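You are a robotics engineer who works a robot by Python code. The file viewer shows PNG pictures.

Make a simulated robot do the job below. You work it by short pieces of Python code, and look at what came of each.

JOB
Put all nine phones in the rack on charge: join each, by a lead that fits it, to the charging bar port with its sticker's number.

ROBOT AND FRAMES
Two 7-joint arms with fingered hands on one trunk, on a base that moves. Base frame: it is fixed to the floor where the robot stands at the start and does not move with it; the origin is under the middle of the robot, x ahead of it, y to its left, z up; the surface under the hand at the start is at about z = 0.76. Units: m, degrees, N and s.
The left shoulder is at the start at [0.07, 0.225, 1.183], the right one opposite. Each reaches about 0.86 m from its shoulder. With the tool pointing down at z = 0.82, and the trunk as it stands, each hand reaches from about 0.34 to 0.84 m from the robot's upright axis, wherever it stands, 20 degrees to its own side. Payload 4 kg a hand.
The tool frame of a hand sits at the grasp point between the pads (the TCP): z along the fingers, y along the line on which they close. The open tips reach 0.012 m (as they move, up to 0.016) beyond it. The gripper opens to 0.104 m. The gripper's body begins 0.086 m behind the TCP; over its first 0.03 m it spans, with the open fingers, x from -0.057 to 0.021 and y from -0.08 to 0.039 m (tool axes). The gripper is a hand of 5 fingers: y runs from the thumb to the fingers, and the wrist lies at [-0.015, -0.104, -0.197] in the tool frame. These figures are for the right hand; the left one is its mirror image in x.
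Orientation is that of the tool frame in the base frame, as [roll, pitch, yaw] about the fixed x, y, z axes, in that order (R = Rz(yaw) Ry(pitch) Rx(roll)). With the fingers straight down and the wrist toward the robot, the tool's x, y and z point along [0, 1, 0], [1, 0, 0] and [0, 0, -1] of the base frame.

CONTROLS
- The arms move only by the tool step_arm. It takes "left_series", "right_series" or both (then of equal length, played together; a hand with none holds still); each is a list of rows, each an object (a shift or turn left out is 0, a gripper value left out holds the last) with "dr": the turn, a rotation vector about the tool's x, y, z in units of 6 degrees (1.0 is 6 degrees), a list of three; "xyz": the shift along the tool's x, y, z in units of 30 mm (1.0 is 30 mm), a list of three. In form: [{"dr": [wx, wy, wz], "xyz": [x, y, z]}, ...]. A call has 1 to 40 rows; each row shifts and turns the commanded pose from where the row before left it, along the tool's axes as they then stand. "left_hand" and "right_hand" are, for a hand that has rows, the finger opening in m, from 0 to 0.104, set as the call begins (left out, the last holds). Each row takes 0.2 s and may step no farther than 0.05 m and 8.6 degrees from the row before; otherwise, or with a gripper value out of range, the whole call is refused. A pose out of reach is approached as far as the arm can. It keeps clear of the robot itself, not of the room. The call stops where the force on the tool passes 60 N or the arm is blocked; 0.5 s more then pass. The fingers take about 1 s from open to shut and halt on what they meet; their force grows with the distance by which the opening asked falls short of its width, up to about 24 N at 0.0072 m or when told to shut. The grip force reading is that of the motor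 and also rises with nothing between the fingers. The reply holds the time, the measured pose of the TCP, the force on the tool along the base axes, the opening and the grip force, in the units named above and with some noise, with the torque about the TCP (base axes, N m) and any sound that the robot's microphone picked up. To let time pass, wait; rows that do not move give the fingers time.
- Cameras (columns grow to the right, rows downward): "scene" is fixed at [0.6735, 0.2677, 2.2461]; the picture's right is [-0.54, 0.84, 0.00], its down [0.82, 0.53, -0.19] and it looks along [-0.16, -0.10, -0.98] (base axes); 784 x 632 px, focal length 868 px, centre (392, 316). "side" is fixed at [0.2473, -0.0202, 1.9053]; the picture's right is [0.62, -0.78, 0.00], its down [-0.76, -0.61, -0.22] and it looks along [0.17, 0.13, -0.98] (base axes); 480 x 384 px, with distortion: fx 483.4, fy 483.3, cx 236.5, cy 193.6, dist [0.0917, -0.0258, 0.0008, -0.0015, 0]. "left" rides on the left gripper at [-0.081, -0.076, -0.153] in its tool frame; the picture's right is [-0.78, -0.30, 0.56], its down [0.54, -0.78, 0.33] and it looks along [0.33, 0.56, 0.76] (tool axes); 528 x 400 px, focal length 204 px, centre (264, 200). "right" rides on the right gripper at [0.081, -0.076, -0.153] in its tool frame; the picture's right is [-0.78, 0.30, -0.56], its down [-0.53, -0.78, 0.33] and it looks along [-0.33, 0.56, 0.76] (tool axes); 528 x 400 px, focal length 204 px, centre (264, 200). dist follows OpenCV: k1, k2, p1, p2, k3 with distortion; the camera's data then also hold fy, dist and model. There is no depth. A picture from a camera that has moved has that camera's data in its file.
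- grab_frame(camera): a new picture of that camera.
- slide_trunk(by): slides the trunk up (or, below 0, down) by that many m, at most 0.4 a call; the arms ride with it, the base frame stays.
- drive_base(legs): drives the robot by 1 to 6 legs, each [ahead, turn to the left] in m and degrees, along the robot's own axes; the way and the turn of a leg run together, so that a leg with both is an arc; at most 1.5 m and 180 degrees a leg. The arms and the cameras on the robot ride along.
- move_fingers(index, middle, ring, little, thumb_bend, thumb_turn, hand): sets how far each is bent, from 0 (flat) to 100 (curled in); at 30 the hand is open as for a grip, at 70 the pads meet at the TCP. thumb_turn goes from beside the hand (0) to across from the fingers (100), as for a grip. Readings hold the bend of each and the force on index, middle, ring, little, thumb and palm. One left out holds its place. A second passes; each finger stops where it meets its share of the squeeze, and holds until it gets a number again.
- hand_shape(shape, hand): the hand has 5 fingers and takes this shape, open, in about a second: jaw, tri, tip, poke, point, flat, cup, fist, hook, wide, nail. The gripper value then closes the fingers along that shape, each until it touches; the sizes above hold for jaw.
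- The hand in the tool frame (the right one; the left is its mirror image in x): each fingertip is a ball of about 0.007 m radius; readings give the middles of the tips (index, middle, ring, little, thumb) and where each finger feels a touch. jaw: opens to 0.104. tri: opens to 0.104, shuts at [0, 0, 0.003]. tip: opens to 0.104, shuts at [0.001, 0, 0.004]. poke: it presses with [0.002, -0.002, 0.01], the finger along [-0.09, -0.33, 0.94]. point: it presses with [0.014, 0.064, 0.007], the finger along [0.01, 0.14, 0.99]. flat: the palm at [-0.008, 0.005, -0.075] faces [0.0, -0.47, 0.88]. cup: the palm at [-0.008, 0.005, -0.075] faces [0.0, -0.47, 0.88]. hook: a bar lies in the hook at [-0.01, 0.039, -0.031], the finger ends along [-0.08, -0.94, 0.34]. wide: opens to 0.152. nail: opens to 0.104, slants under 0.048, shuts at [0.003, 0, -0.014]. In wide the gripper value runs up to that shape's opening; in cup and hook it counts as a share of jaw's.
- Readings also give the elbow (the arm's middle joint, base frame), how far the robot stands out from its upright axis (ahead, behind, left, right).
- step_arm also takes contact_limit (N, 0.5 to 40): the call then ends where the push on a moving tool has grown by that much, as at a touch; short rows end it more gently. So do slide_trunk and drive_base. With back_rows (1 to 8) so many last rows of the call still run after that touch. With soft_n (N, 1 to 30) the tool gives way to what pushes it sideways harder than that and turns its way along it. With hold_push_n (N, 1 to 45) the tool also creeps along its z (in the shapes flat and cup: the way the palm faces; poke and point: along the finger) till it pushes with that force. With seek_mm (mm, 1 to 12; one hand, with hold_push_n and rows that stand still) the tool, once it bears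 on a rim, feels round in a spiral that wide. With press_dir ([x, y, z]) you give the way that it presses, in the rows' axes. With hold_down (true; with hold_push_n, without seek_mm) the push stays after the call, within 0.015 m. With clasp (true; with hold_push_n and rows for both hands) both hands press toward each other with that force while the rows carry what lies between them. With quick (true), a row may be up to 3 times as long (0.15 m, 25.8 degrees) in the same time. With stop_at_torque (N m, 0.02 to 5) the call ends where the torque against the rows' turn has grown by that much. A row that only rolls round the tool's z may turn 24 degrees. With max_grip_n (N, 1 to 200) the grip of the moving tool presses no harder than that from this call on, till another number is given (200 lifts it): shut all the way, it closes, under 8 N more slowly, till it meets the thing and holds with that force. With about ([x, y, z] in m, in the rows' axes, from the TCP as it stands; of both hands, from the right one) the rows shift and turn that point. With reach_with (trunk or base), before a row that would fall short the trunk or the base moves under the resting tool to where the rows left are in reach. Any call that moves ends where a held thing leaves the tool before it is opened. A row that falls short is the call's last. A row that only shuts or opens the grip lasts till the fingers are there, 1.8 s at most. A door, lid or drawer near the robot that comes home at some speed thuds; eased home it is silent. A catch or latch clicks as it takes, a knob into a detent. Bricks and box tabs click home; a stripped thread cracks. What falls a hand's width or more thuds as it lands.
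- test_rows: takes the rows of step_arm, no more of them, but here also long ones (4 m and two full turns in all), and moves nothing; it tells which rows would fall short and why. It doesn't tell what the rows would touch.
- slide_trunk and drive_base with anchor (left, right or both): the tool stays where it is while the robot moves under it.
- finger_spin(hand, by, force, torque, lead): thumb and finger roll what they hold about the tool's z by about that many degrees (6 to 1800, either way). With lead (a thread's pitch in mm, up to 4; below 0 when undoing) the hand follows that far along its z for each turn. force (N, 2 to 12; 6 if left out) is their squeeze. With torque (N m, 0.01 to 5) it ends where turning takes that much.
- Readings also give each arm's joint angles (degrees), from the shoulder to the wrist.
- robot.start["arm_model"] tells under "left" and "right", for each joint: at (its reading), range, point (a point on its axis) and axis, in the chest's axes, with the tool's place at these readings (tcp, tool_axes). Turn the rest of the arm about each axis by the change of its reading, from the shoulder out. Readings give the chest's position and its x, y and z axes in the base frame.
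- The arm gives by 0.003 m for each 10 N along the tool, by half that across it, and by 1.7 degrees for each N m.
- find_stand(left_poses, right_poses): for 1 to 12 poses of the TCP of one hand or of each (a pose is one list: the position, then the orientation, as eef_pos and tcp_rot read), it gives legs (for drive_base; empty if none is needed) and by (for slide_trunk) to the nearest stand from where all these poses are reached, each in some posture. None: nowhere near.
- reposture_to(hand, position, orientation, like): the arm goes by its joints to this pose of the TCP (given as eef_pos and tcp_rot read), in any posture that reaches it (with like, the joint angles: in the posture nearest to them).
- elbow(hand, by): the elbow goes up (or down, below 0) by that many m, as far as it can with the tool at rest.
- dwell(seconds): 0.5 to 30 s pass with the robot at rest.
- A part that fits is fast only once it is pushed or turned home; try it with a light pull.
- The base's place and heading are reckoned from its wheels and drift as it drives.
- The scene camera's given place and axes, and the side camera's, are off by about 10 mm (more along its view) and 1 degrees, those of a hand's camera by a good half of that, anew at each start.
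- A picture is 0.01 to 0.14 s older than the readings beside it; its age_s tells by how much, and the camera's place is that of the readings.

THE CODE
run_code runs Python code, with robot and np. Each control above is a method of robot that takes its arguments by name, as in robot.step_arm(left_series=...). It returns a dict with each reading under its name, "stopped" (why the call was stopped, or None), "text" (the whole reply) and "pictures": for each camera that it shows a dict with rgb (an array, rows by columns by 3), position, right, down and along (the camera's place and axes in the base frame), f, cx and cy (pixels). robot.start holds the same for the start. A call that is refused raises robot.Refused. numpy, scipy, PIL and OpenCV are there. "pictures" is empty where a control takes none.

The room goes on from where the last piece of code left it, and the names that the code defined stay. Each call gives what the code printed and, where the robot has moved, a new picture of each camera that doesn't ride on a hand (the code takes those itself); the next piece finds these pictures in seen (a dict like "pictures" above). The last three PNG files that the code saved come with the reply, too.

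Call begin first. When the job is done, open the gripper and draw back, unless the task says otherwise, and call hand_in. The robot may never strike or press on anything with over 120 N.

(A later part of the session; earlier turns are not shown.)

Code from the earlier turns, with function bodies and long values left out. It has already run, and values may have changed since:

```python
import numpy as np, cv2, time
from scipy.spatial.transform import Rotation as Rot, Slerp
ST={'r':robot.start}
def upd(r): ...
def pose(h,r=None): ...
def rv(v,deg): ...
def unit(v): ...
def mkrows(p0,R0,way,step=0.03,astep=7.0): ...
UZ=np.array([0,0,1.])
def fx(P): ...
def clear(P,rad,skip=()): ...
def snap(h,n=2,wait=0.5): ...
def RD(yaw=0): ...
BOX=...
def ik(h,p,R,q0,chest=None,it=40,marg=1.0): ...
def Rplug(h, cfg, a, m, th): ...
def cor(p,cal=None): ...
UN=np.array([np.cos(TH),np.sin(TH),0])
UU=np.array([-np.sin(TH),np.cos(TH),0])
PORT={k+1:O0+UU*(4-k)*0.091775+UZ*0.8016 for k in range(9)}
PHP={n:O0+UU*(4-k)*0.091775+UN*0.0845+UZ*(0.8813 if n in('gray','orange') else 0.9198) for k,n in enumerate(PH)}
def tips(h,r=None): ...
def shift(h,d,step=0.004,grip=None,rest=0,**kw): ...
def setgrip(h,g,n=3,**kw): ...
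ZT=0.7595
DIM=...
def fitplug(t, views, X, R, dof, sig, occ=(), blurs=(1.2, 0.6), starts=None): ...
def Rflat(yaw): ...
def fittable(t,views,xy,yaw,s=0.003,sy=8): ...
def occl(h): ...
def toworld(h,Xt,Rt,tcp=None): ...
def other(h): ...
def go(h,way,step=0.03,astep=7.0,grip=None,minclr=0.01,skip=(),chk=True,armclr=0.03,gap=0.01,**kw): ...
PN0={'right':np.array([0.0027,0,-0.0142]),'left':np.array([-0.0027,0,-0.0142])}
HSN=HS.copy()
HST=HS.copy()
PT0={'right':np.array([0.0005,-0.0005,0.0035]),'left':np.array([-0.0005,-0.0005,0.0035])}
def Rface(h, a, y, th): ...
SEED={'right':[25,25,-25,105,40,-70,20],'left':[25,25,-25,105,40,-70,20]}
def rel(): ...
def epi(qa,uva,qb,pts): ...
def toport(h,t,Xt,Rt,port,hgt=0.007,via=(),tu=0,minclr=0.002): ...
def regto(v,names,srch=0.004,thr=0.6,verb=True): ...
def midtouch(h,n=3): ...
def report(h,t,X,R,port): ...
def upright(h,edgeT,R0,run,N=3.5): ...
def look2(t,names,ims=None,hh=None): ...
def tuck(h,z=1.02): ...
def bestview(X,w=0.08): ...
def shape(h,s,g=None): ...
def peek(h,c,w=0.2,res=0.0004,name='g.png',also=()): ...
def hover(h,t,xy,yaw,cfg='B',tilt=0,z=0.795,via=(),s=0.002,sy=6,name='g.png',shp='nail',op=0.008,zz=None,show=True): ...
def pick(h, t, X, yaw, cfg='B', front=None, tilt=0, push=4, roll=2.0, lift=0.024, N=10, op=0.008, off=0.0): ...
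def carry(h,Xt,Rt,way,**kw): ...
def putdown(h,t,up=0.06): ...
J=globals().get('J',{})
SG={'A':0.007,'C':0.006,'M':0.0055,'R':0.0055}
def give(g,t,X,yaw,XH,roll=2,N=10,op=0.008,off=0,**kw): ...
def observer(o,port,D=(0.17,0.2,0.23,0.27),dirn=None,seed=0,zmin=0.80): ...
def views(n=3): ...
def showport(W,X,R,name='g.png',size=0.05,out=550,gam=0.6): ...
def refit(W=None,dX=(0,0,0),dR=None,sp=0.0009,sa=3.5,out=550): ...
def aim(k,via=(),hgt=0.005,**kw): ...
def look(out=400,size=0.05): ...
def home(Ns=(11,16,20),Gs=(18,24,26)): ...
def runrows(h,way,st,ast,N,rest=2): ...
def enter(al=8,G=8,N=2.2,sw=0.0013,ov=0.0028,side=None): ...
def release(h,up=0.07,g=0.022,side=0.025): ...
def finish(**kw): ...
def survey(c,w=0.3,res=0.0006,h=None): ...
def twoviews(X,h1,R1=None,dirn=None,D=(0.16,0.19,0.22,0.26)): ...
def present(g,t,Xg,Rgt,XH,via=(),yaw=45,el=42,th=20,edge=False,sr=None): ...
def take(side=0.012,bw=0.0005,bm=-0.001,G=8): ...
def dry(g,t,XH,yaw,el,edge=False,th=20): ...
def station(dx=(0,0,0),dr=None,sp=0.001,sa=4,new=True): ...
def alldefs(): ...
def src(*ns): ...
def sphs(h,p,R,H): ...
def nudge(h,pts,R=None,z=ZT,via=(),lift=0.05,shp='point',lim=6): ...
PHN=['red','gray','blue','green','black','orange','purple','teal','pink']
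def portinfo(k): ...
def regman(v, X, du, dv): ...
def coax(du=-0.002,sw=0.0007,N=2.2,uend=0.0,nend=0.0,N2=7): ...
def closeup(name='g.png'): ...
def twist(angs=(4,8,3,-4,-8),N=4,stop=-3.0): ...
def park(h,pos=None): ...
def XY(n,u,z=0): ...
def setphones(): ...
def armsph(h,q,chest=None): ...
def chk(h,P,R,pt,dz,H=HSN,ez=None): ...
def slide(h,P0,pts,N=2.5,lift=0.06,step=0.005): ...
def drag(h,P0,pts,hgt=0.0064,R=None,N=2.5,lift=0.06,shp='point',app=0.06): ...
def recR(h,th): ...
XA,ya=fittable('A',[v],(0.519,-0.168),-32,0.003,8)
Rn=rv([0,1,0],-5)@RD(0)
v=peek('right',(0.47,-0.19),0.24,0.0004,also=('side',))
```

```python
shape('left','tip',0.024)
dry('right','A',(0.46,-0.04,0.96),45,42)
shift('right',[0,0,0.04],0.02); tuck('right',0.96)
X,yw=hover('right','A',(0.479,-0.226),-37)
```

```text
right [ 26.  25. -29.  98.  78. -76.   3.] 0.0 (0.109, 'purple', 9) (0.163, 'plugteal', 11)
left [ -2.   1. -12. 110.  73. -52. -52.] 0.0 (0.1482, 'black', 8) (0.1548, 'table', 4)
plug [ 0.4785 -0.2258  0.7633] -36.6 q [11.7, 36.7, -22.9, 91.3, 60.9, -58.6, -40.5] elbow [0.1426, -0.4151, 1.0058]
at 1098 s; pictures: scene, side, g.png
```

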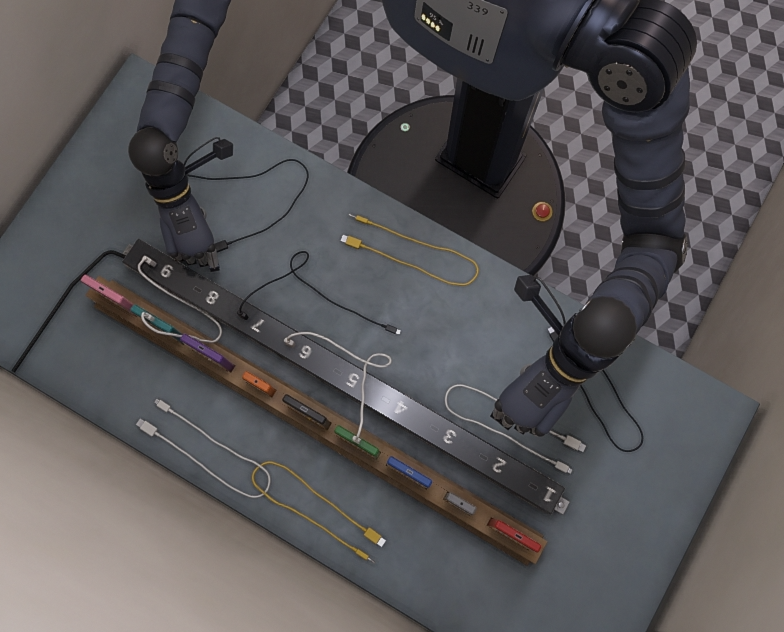

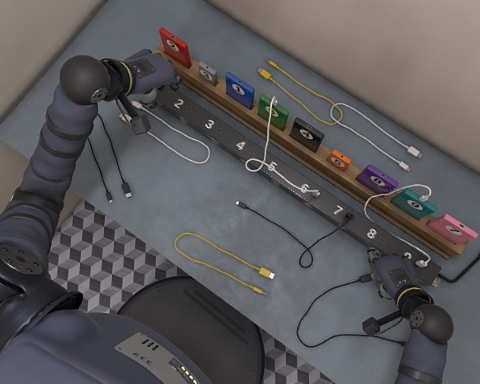

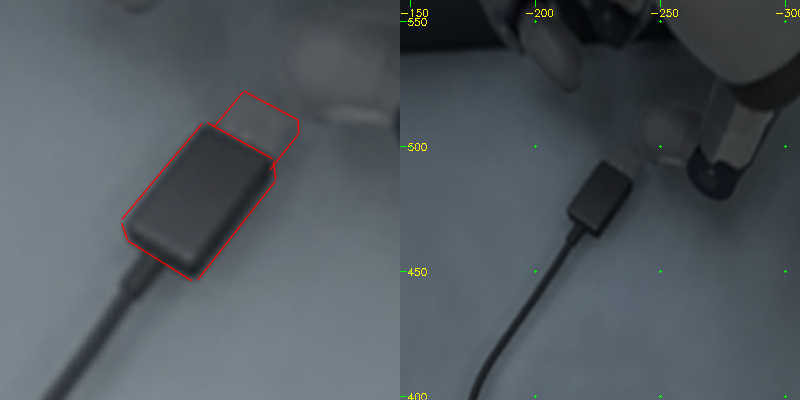

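```python
def pickclr(h,t,X,yaw,cfg='B'):
    a=Rflat(yaw)[:,0]; R=Rplug(h,cfg,a,UZ,90); G=X+a*(DIM[t][0][0]/2-SG[t]); G[2]=ZT+0.008; return clear(*sphs(h,G-R@PN0[h],R,HSN),('table',))
c=pickclr('right','A',X,yw); print(c)
assert c[0]>0.002
p,R=pose('right')
give('right','A',X,yw,(0.46,-0.05,0.96),via=[(np.array([0.46,-0.2,0.94]),R)])
```

```text
(0.0039, 'bar', 8)
down: along 1.6 across -0.7 tip heights [8.2 7.1] [0.0, 0.0, 0.1, 0.0, 4.0, 0.0]
shut: heights [7.6 7.8] 0.0124 [12.0, 0.0, 0.0, 0.0, 10.7, 0.0] None
lift None 0.0114 [8.5, 0.0, 0.1, 0.1, 8.8, 0.1]
 t 1109.4 gap 0.0111 ff [8.5, 0.0, 0.1, 0.1, 8.5, 0.0] F [0.1, -0.4, -0.3] tips [0.0033, 0.0117, -0.0132] [0.0028, -0.015, -0.0151] touch [[0.0011, 0.0069, -0.0097], None, None, None, [0.0022, -0.0086, -0.0132]] pos [0.4615, -0.0518, 0.9462] stop None []
fit shift [-2.9 -0.2  0.2] [-1.5 -0.9  1. ] receiver sees it off by [-0.3  0.2  0.9]
at 1109 s; pictures: scene, side, g.png
```

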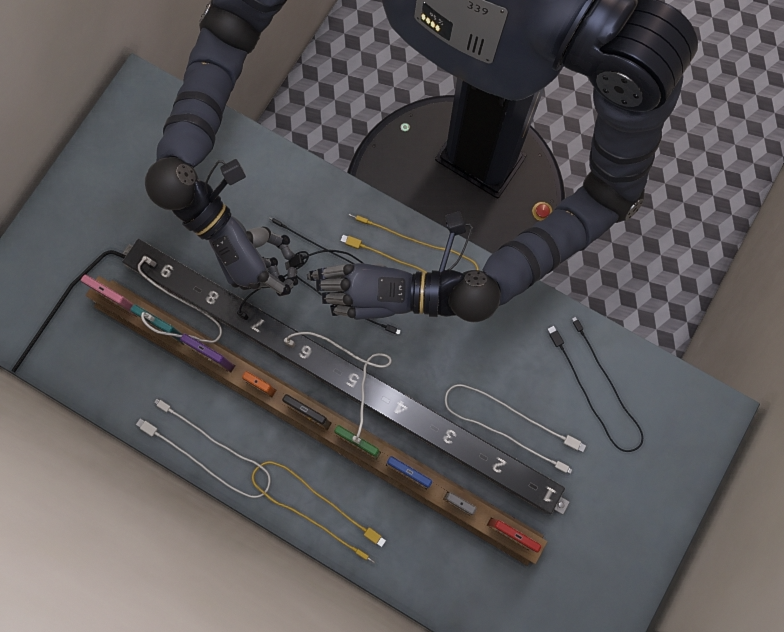

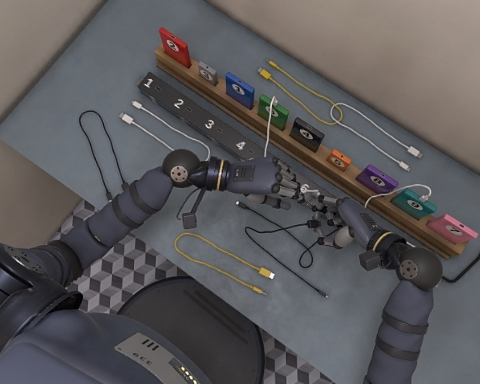

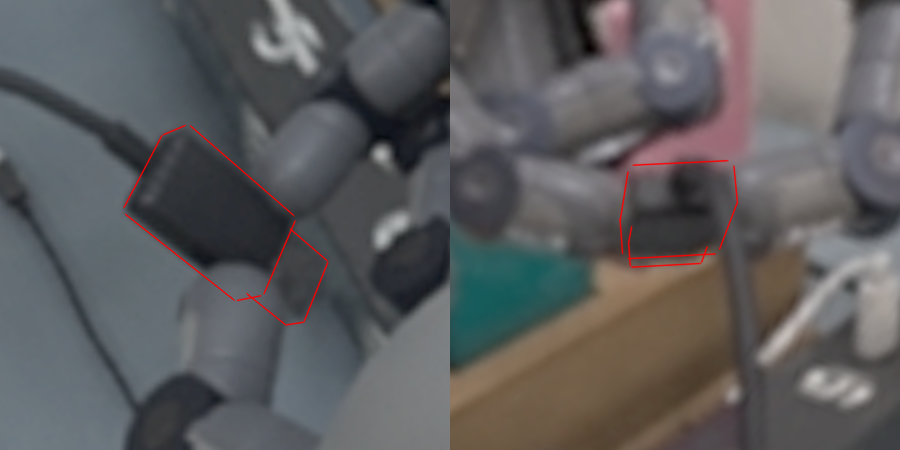

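```python
take(); print(ST['r']['right_elbow'],ST['r']['left_joint angles'])
```

```text
receiver off (a,w,m) [-0.1  0.6 -0. ] [0.0, 0.0, 0.0, 0.1, 0.0, 0.0]
shut t 1113.8 gap 0.0016 ff [7.5, 0.1, 0.0, 0.0, 8.7, 0.1] F [-0.8, 0.4, -0.5] tips [-0.0006, 0.0086, 0.0039] [0.0003, -0.0091, 0.0027] touch [[-0.0014, 0.005, 0.0038], None, None, None, [-0.0001, -0.0031, 0.0032]] pos [0.4569, -0.0464, 0.9675] stop None []
t 1118.4 touch-ball idx [ 1.2 -4.2  0.4] th [-0.8  4.8  0.6] centres apart 16.8 mid touch [-0.8  0.9  3.9] N 8.4
centre-pinch (a,w,m) [3.8 0.5 0.3]
[0.2292, -0.3841, 1.0238] [0.9, 12.7, -23.6, 110.5, 75.5, -36.2, -46.0]
at 1118 s; pictures: scene, side, g0.png
```

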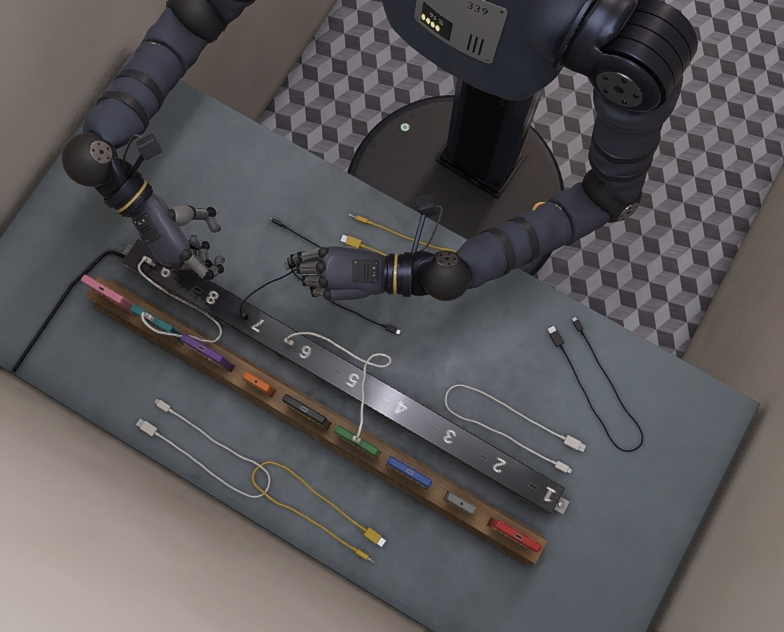

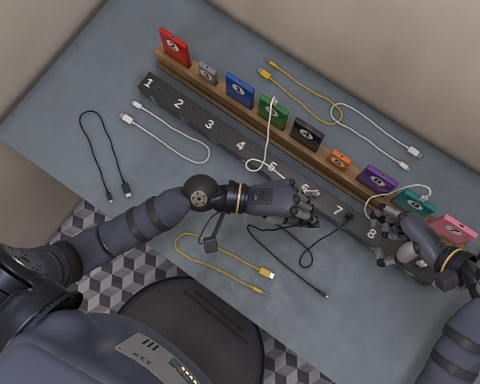

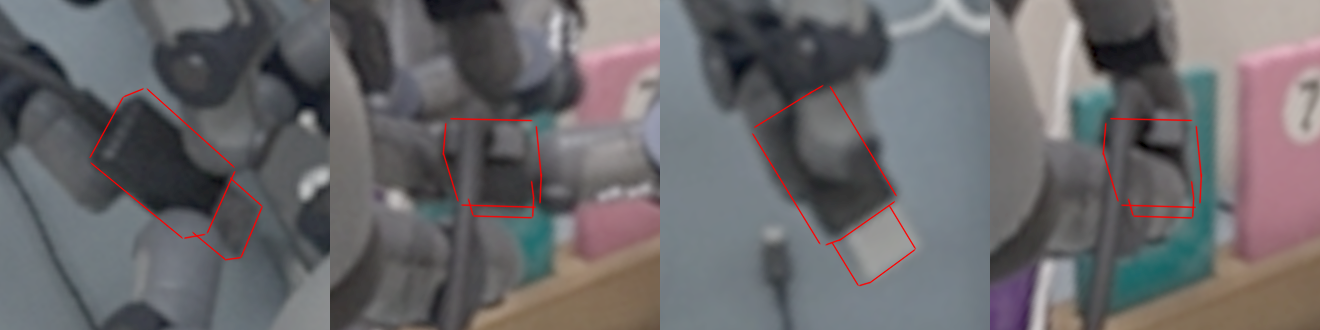

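```python
tuck('right',0.97)
go('right',[(np.array([0.47,-0.30,1.0]),RD(25)),(np.array([0.47,-0.37,0.97]),Rplug('right','A',-UZ,rv(UZ,10)@-UN,30))],gap=0.0,armclr=0.02); tuck('right',0.96); print(ST['r']['right_elbow'])
rec,t='left','A'; port,names=portinfo(8); J.update(port=port,names=names,k=8)
toport(rec,t,J['Xt'],J['Rt'],port,0.005,[(0.52,-0.15,0.93)]); print(ST['r']['left_elbow'],ST['r']['left_joint angles'])
```

```text
[0.1635, -0.3893, 0.9909]
[0.3391, 0.1608, 1.0804] [55.8, -8.1, -87.7, 60.2, 19.8, -55.8, 94.8]
at 1133 s; pictures: scene, side
```

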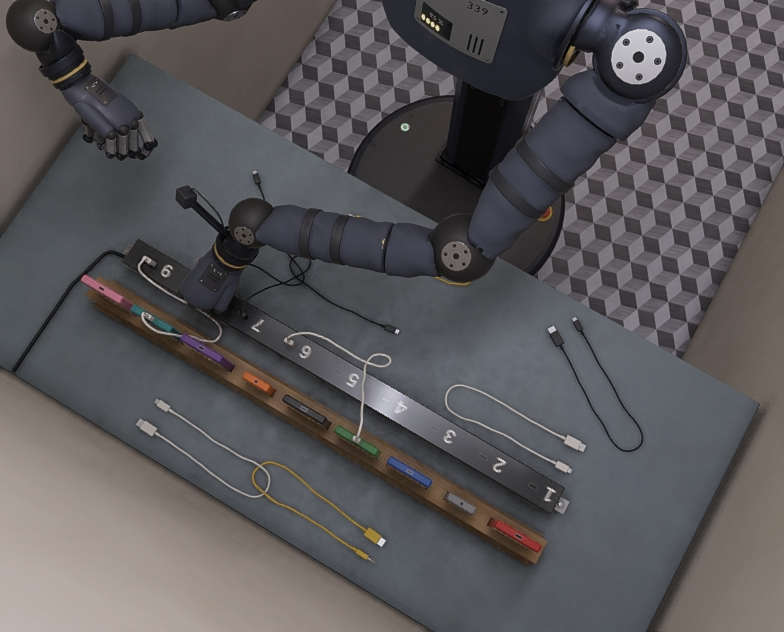

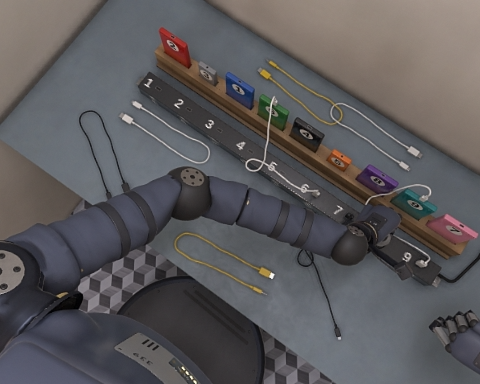

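```python
print(clear(*armsph('right',ST['r']['right_joint angles'])))
def addport(k):
    q=fx(PORT[k])[0]; BOX['port%d'%k]=([-0.005,q[1]-0.008,0.7],[0.005,q[1]+0.008,0.85])
for k in (6,7,9): addport(k)
res=observer('right',J['port'],dirn=[-1,-0.55,0.4],D=(0.15,0.17,0.2,0.23,0.27))
print(res[0],res[2],clear(*armsph('right',ST['r']['right_joint angles'])))
refit()
```

```text
(0.0442, 'wallR', 11)
[ 0.5862 -0.3052  0.9144] 0.17 (0.1039, 'table', 11)
  reg d8 0.81 [ 0.3 -0.2  0.5]
  reg d8 -0.02 [ 6.1 -5.9  0.6]
tilt n -3.5 u 3.1 yaw -0.1 tip err [-1.6  1.1  7.2] centre-pinch (a,w,m) [1.9 0.4 1.5]
tips [-0.0008, 0.0085, 0.0037] [0.0008, -0.0102, 0.0032] 8.4
at 1138 s; pictures: scene, side, g.png
```

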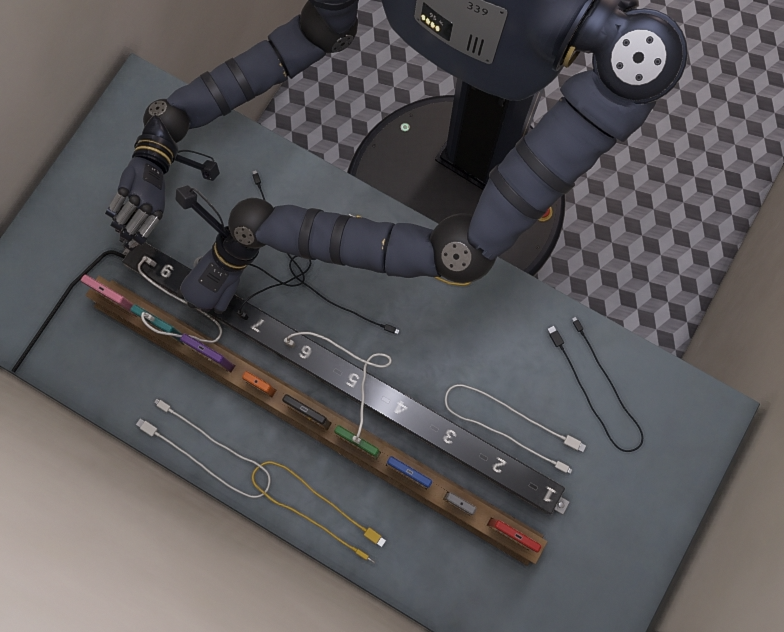

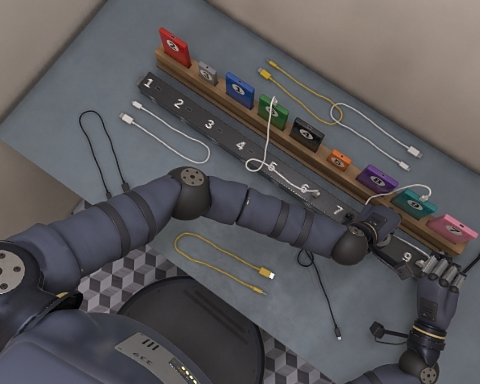

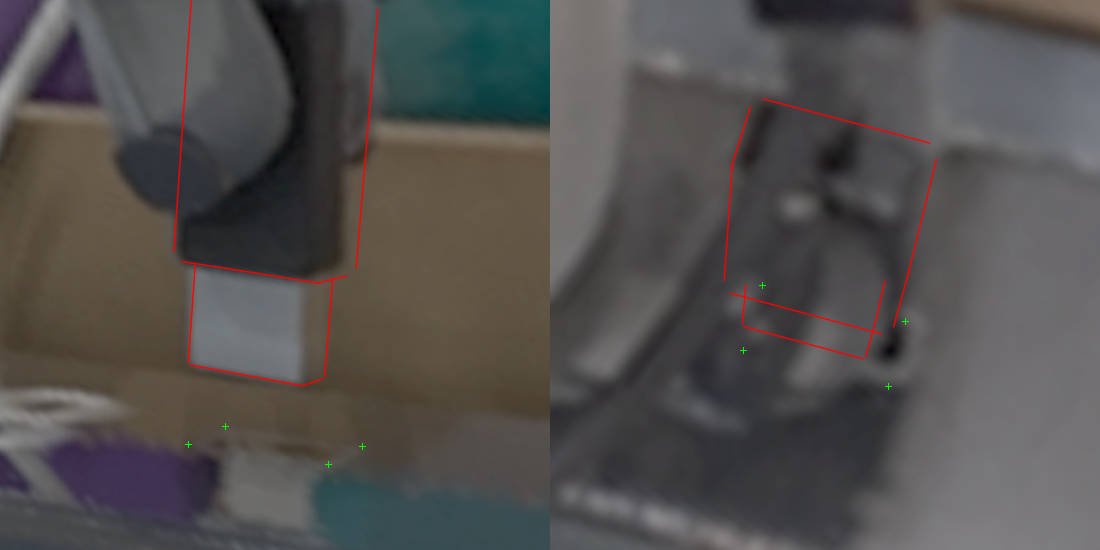

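```python
s='''
def portinfo(k):
    if isinstance(k,int): return PORT[k],['d%d'%j for j in (k,k+1) if j<10]
    i=PHN.index(k); return PHP[k],[a+n for n in PHN[max(0,i-1):i+2] for a in 'ts']
def setpose(tn=0,tu=0,yaw=None):
    # set the held plug's tilt (and yaw) by hand, keeping its tip
    rec,t=J['rec'],J['t']; X,R=toworld(rec,J['Xt'],J['Rt']); L=DIM[t][0][0]/2+DIM[t][1][0]; T=X+R[:,0]*L
    a=unit(-UZ+UN*np.tan(np.radians(tn))+UU*np.tan(np.radians(tu))); m=R[:,2] if yaw is None else rv(UZ,yaw)@UN*np.sign(R[:,2]@UN); m=unit(m-a*(a@m)); R1=np.stack([a,np.cross(m,a),m],1)
    J['Xt'],J['Rt'],J['tipT']=report(rec,t,T-a*L,R1,J['port'])
'''
open('lib48.py','w').write(s); exec(s)
J['names']=portinfo(8)[1]; setpose(0,0); refit(sa=1.2,sp=0.0007)
```

```text
tilt n 0.0 u 0.0 yaw 0.1 tip err [-1.6  1.1  7.2] centre-pinch (a,w,m) [1.9 1.7 0. ]
  reg d8 0.81 [ 0.3 -0.2  0.5]
  reg d9 0.96 [0.4 0.1 1.3]
  reg d8 -0.02 [ 6.1 -5.9  0.6]
  reg d9 0.99 [-0.9  1.5 -0.6]
tilt n 0.3 u -0.1 yaw -0.2 tip err [-1.4  1.5  7.6] centre-pinch (a,w,m) [1.4 2.2 0.2]
tips [-0.0008, 0.0085, 0.0037] [0.0008, -0.0102, 0.0032] 8.5
at 1138 s; pictures: scene, side, g.png
```

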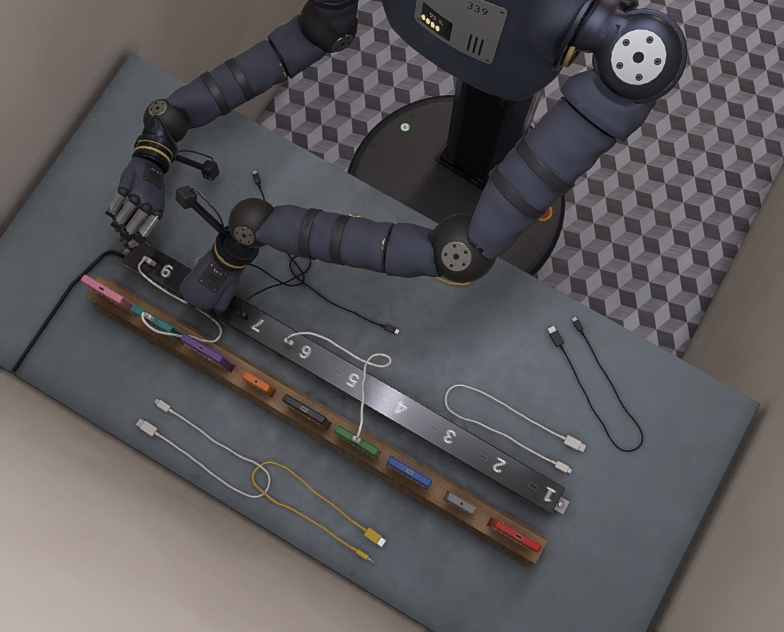

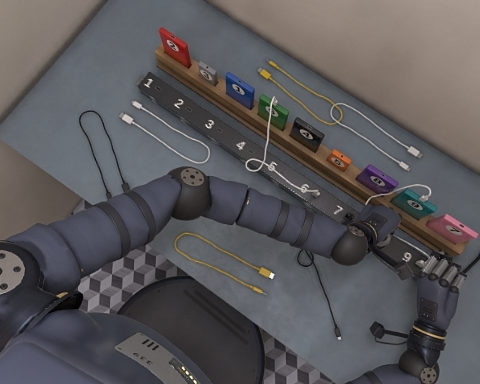

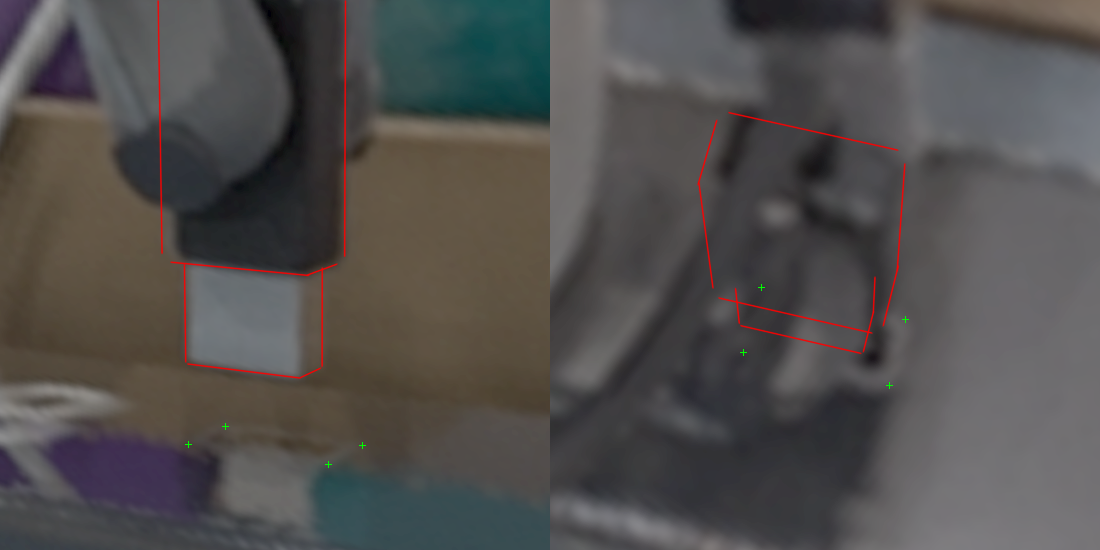

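```python
d=enter(al=7)
if d<-4: ok=home()
```

```text
edge [-0.7  4.3  2.8]
touch [-0.6  3.7 -0.2] [-0.6  0.4  2.9]
slid edge [ 0.7  8.  -3.8] [-0.9 -0.4  2. ]
4.5N edge [ 0.5  8.3 -4.2] [-0.6  0.5  3.4]
upright tip [ 0.7 -0.4 -0.4] [-1.1  1.9  5.5]
push 7 err [ 0.6 -0.3 -0.5] F(n,u,z) [-1.1  2.1  6.4] ff [10.8, 0.0, 0.0, 0.0, 13.1, 0.0] heard None
at 1155 s; pictures: scene, side, g.png
```

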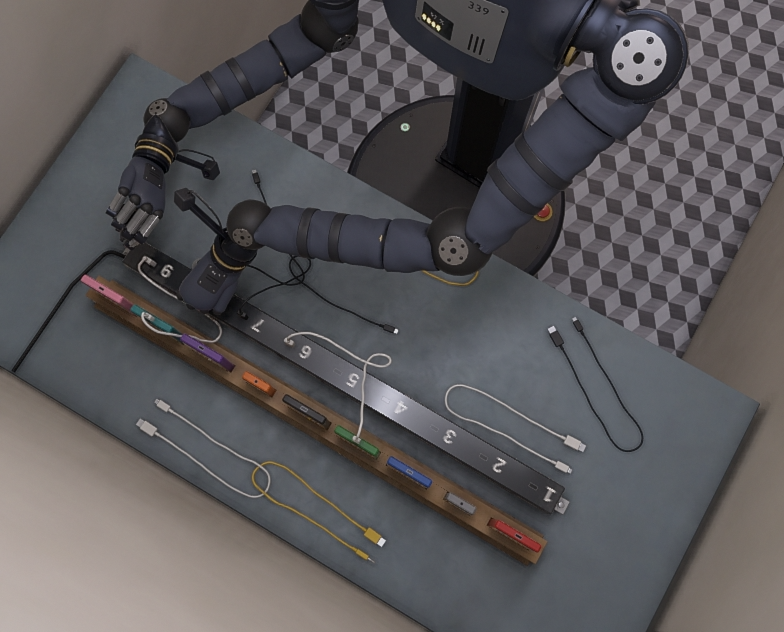

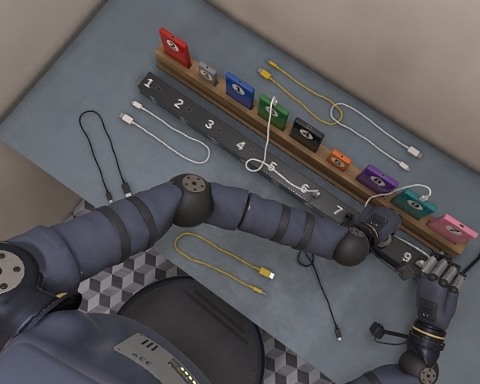

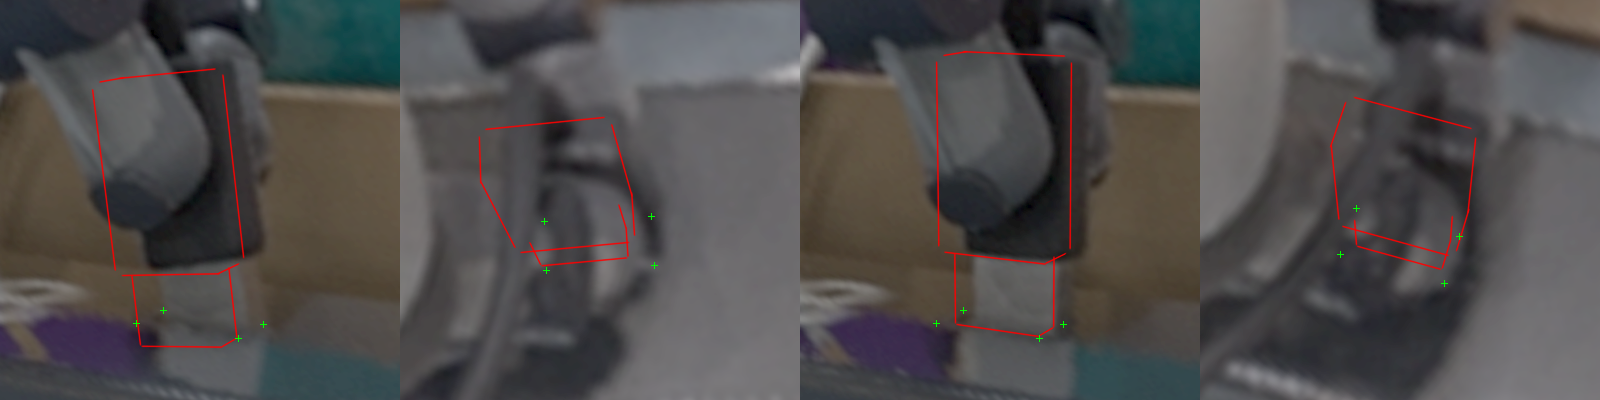

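```python
setgrip('left',0,1,max_grip_n=8)
shift('left',UZ*0.005,0.002)
refit(dX=(0,-0.0022,0.0005),sa=1.5,sp=0.0008)
```

```text
reg d8 0.81 [-0.1 -0.  -0.2]
  reg d9 0.97 [0.  0.9 0.6]
  reg d8 -0.01 [ 5.3 -2.3  1.2]
  reg d9 0.96 [-0.2  0.4 -0.2]
tilt n -0.6 u -0.0 yaw 0.2 tip err [ 0.5 -2.   0.2] centre-pinch (a,w,m) [ 0.6 -0.2 -1.1]
tips [-0.0012, 0.0096, 0.0041] [0.0011, -0.0079, 0.0036] 8.8
at 1157 s; pictures: scene, side, g.png
```

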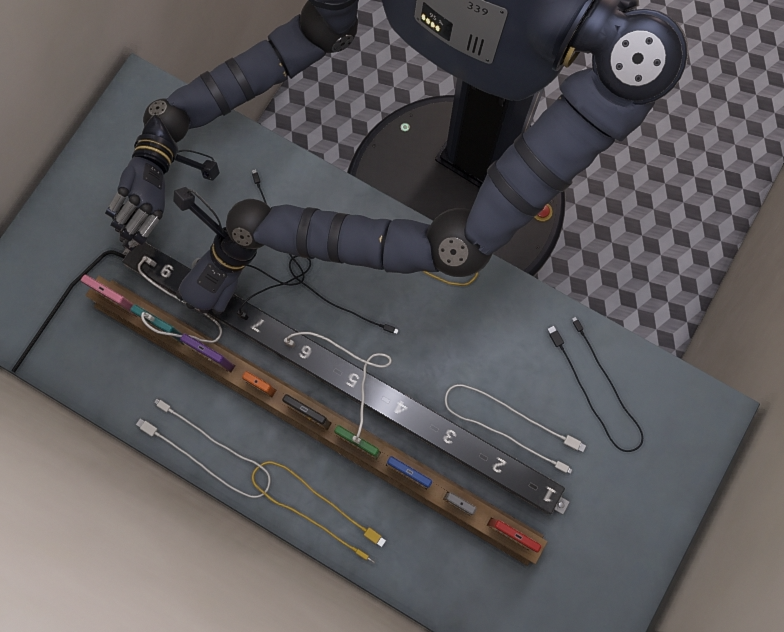

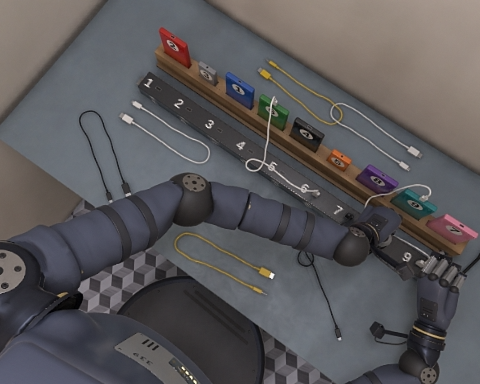

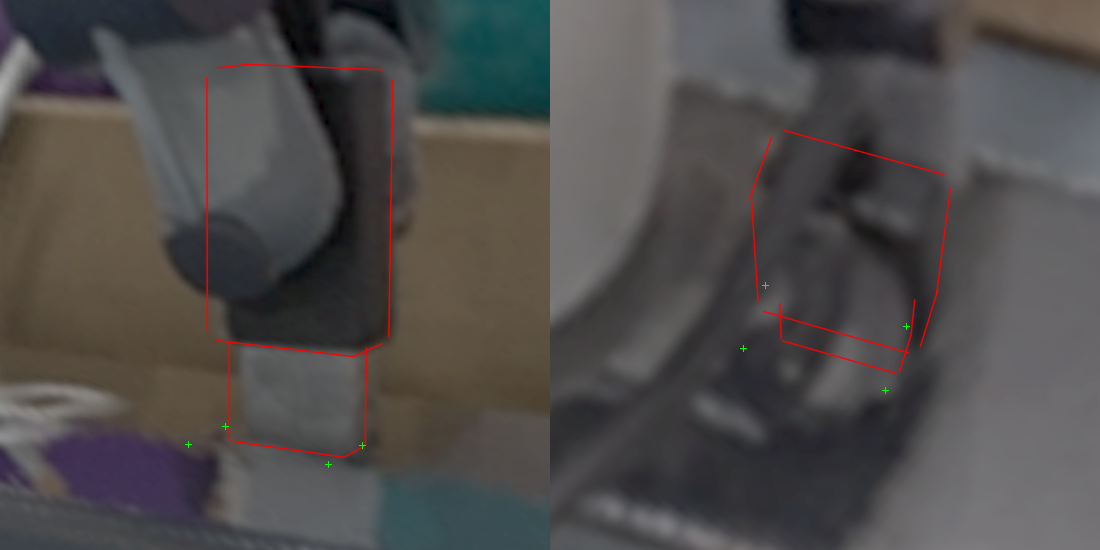

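```python
D_=alldefs(); s='KW=[1,1]\n'+D_['fitplug'][1].replace('W.append(L/n)','W.append(L/n*KW[k])')+'\n'+D_['refit'][1].replace("X1,R1=fitheld(rec,t,W,X0,R0,sp,sa,starts=900)","KW[:]=[0.7,2.5]; X1,R1=fitheld(rec,t,W,X0,R0,sp,sa,starts=900); KW[:]=[1,1]")
open('lib49.py','w').write(s); exec(s)
shift('left',UZ*0.004,0.002)
refit(dX=(0,-0.001,0),sa=1.5,sp=0.0008)
```

```text
reg d8 0.82 [-0.  -0.1 -0.2]
  reg d9 0.97 [0.1 0.9 0.6]
  reg d8 -0.02 [ 4.8 -2.5  0.9]
  reg d9 0.97 [ 0.4  1.  -0. ]
tilt n -2.0 u 0.2 yaw 0.4 tip err [-0.9 -4.4  4.8] centre-pinch (a,w,m) [ 1.1 -1.  -1.6]
tips [-0.0012, 0.0096, 0.0041] [0.0011, -0.0079, 0.0036] 8.8
at 1158 s; pictures: scene, side, g.png
```

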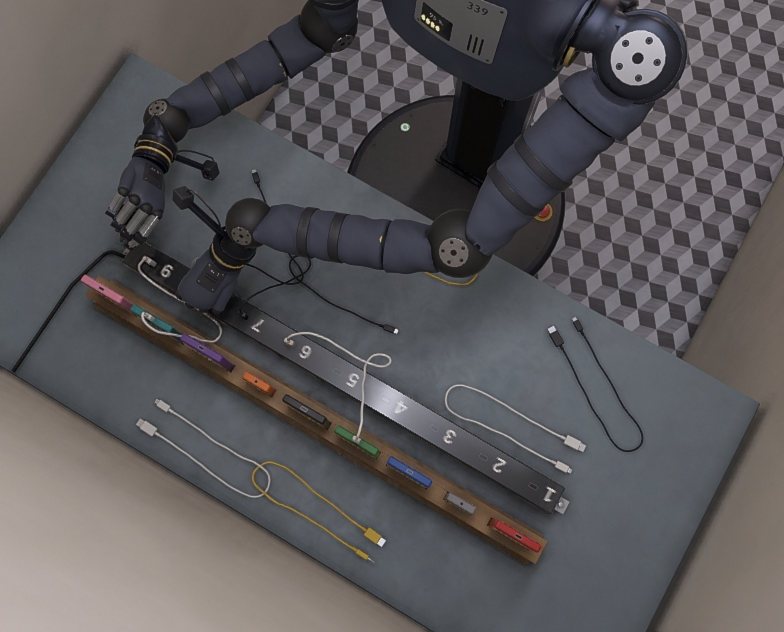

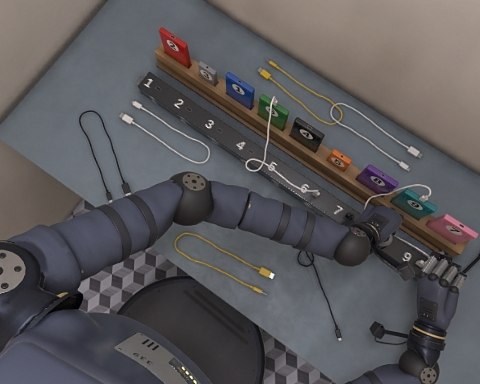

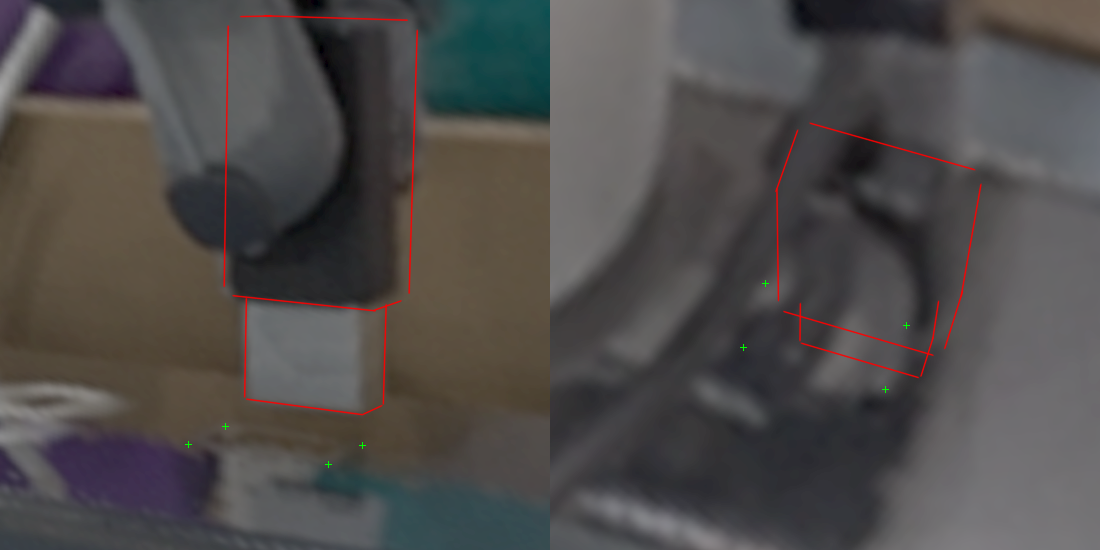

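```python
setpose(0,-3.5)
print('pinch n,u',fx(tips('left')[[0,4]].mean(0))-fx(J['port']))
D_=alldefs(); s=D_['enter'][1].replace("side=None):","side=None,e0_=0.002):").replace("max(0,W/2-0.003)","max(0,W/2-e0_)")
open('lib50.py','w').write(s); exec(s)
d=enter(al=7,N=1.6,ov=0.003,e0_=0.0015)
if d<-4: ok=home()
```

```text
tilt n 0.0 u -3.5 yaw 0.6 tip err [-0.9 -4.4  4.8] centre-pinch (a,w,m) [ 1.   0.5 -2.4]
pinch n,u [[ 0.0015 -0.0035  0.0278]]
edge [-0.3  4.5  1.2]
touch [-0.1  3.1 -1.1] [-0.1 -0.4  2. ]
slid edge [-1.2  8.5 -0.5] [ 0.3 -0.6  2.1]
4.5N edge [ 0.4  8.  -1.3] [ 0.2 -0.4  3.5]
upright tip [ 0.4  3.3 -1.1] [ 0.3 -0.9  4.9]
push 7 err [ 0.5  2.9 -1.4] F(n,u,z) [-0.1 -0.5  5.2] ff [12.1, 0.0, 0.0, 0.1, 12.0, 0.1] heard None
at 1172 s; pictures: scene, side, g.png
```

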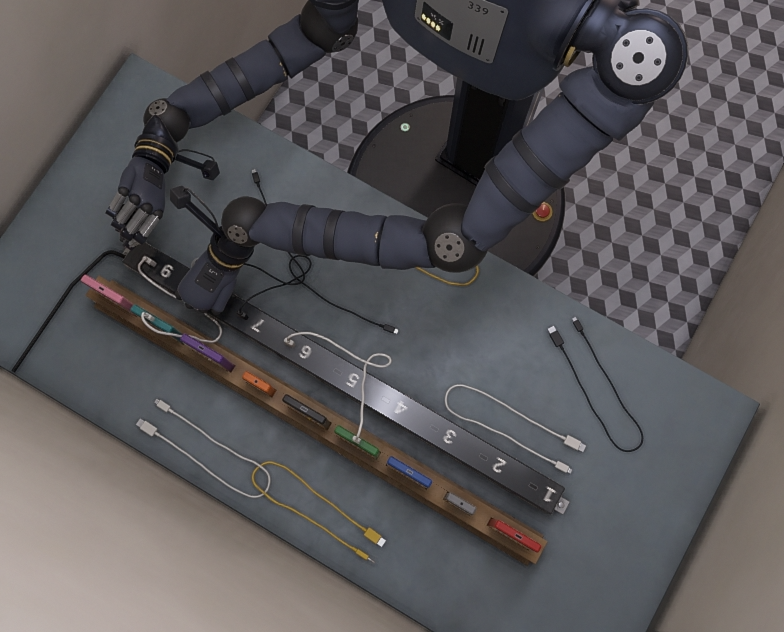

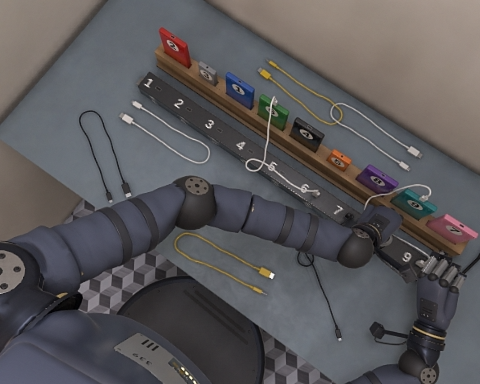

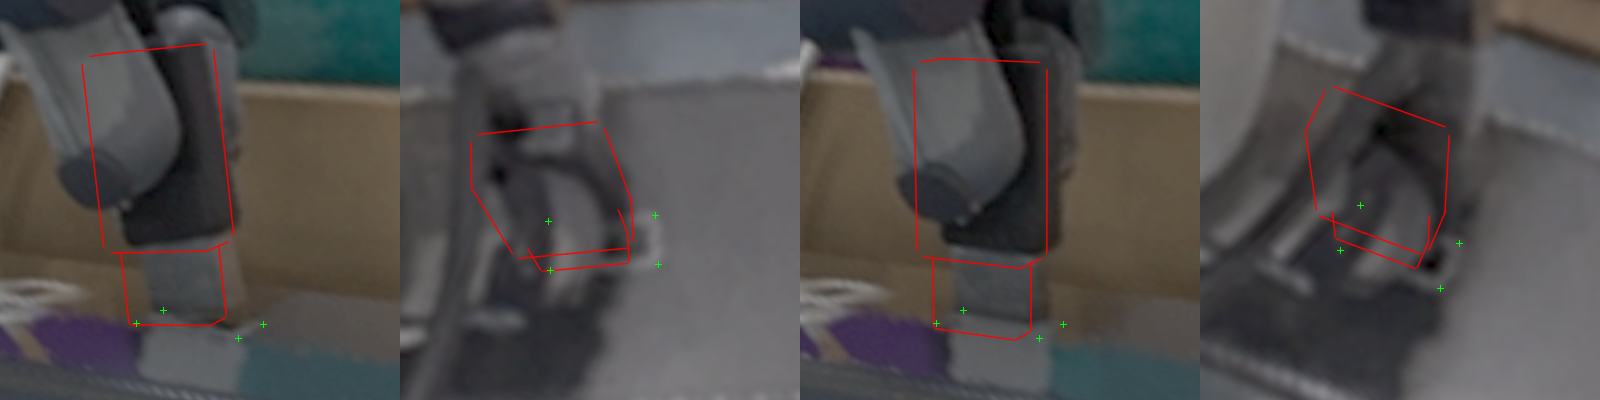

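```python
s='''
def views(n=3):
    rec=J['rec']; upd(robot.dwell(seconds=0.5)); V=[cor(snap(c,n,0)) for c in (other(rec),rec)]; W=[regto(v,J['names'],verb=False) for v in V]
    J['ereg']=W[1]['position']-V[1]['position']; print('reg',[((w['position']-v['position'])*1000).round(1) for w,v in zip(W,V)]); return W
def refit(W=None,dX=(0,0,0),dR=None,sp=0.001,sa=2.0,out=550,sm=0.0004,syaw=3):
    rec,t=J['rec'],J['t']; new=W is None; W=W or views(); J['W']=W; X0,R0=toworld(rec,J['Xt'],J['Rt']); X0=X0+UN*dX[0]+UU*dX[1]+UZ*dX[2]
    if dR is not None: R0=dR@R0
    if new: J['mt']=midtouch(rec,2)
    p,R=pose(rec); M=p+R@J['mt']+J['ereg']; X0=X0+R0[:,2]*(R0[:,2]@(M-X0))
    KW[:]=[0.7,2.5]
    X1,R1,x=fitplug(t,W,X0,R0,lambda x:(X0+R0@x[:3],R0@Rot.from_rotvec(np.radians(x[3:])).as_matrix()),[sp,sp,sm,syaw,sa*0.6,sa],occ=occl(rec),starts=900); KW[:]=[1,1]
    J['Xt'],J['Rt'],J['tipT']=report(rec,t,X1,R1,J['port']); r=ST['r']; T=np.array(r[rec+'_fingertips']); print('fit moved',(x[:3]*1000).round(1),x[3:].round(1),'tips',T[0],T[4],r[rec+'_finger forces'][0])
    showport(W,X1,R1,out=out,gam=0.5 if t=='M' else 0.6)
'''
open('lib51.py','w').write(s); exec(s)
setgrip('left',0,1,max_grip_n=8)
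shift('left',UZ*0.008,0.002)
refit(dX=(0,-0.0008,0.001))
```

```text
reg [array([-0. ,  0.5,  0.2]), array([0.5, 0.1, 0.2])]
t 1175.1 touch-ball idx [ 0.2 -4.7 -0.9] th [-0.6  5.9  1.2] centres apart 18.1 mid touch [-0.4  1.9  3.8] N 8.8
tilt n -0.5 u 2.0 yaw 0.7 tip err [4.4 5.2 2.6] centre-pinch (a,w,m) [1.8 1.8 0.9]
fit moved [ 1.5  2.  -0.2] [-0.3  0.7  2. ] tips [-0.0005  0.0103  0.0044] [ 0.0003 -0.0077  0.0029] 8.8
at 1175 s; pictures: scene, side, g.png
```

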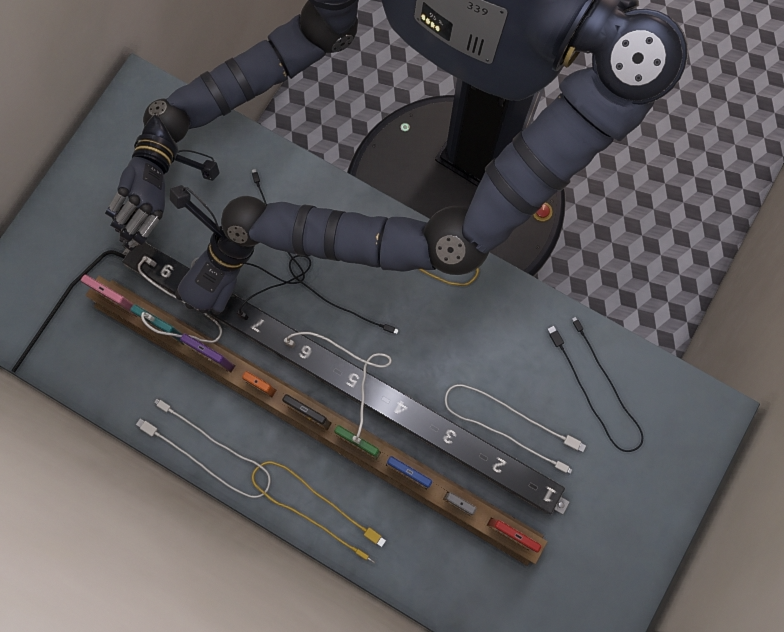

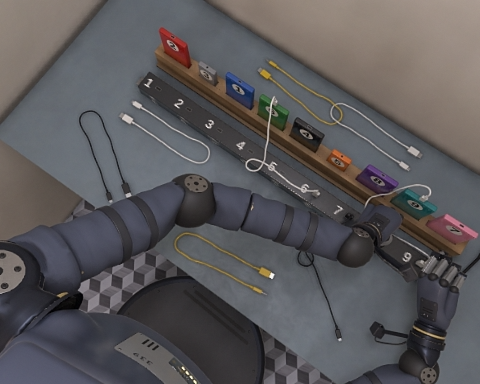

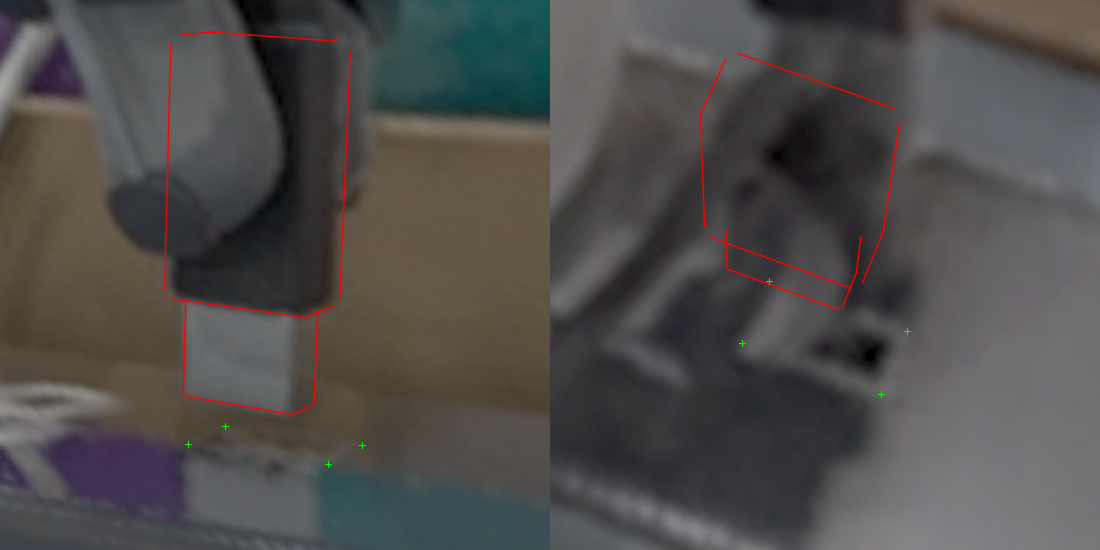

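```python
setpose(0,0.3)
d=enter(al=7,N=1.8,ov=0.0028,e0_=0.002)
if d<-3.6: ok=home()
```

```text
tilt n 0.0 u 0.3 yaw 0.7 tip err [4.4 5.2 2.6] centre-pinch (a,w,m) [1.8 2.5 0.7]
edge [0.3 3.7 2.3]
touch [-0.2  3.7 -1.9] [0.2 0.4 1.6]
slid edge [ 1.2  8.9 -3.1] [ 0.5 -0.4  1.8]
4.5N edge [ 1.7  9.  -3.5] [0.2 0.1 3.4]
upright tip [-0.2  0.4 -1.3] [0.9 1.7 5. ]
push 7 err [ 0.   0.3 -2.4] F(n,u,z) [1.4 1.6 6. ] ff [12.7, 0.1, 0.1, 0.0, 11.4, 0.0] heard None
at 1190 s; pictures: scene, side, g.png
```

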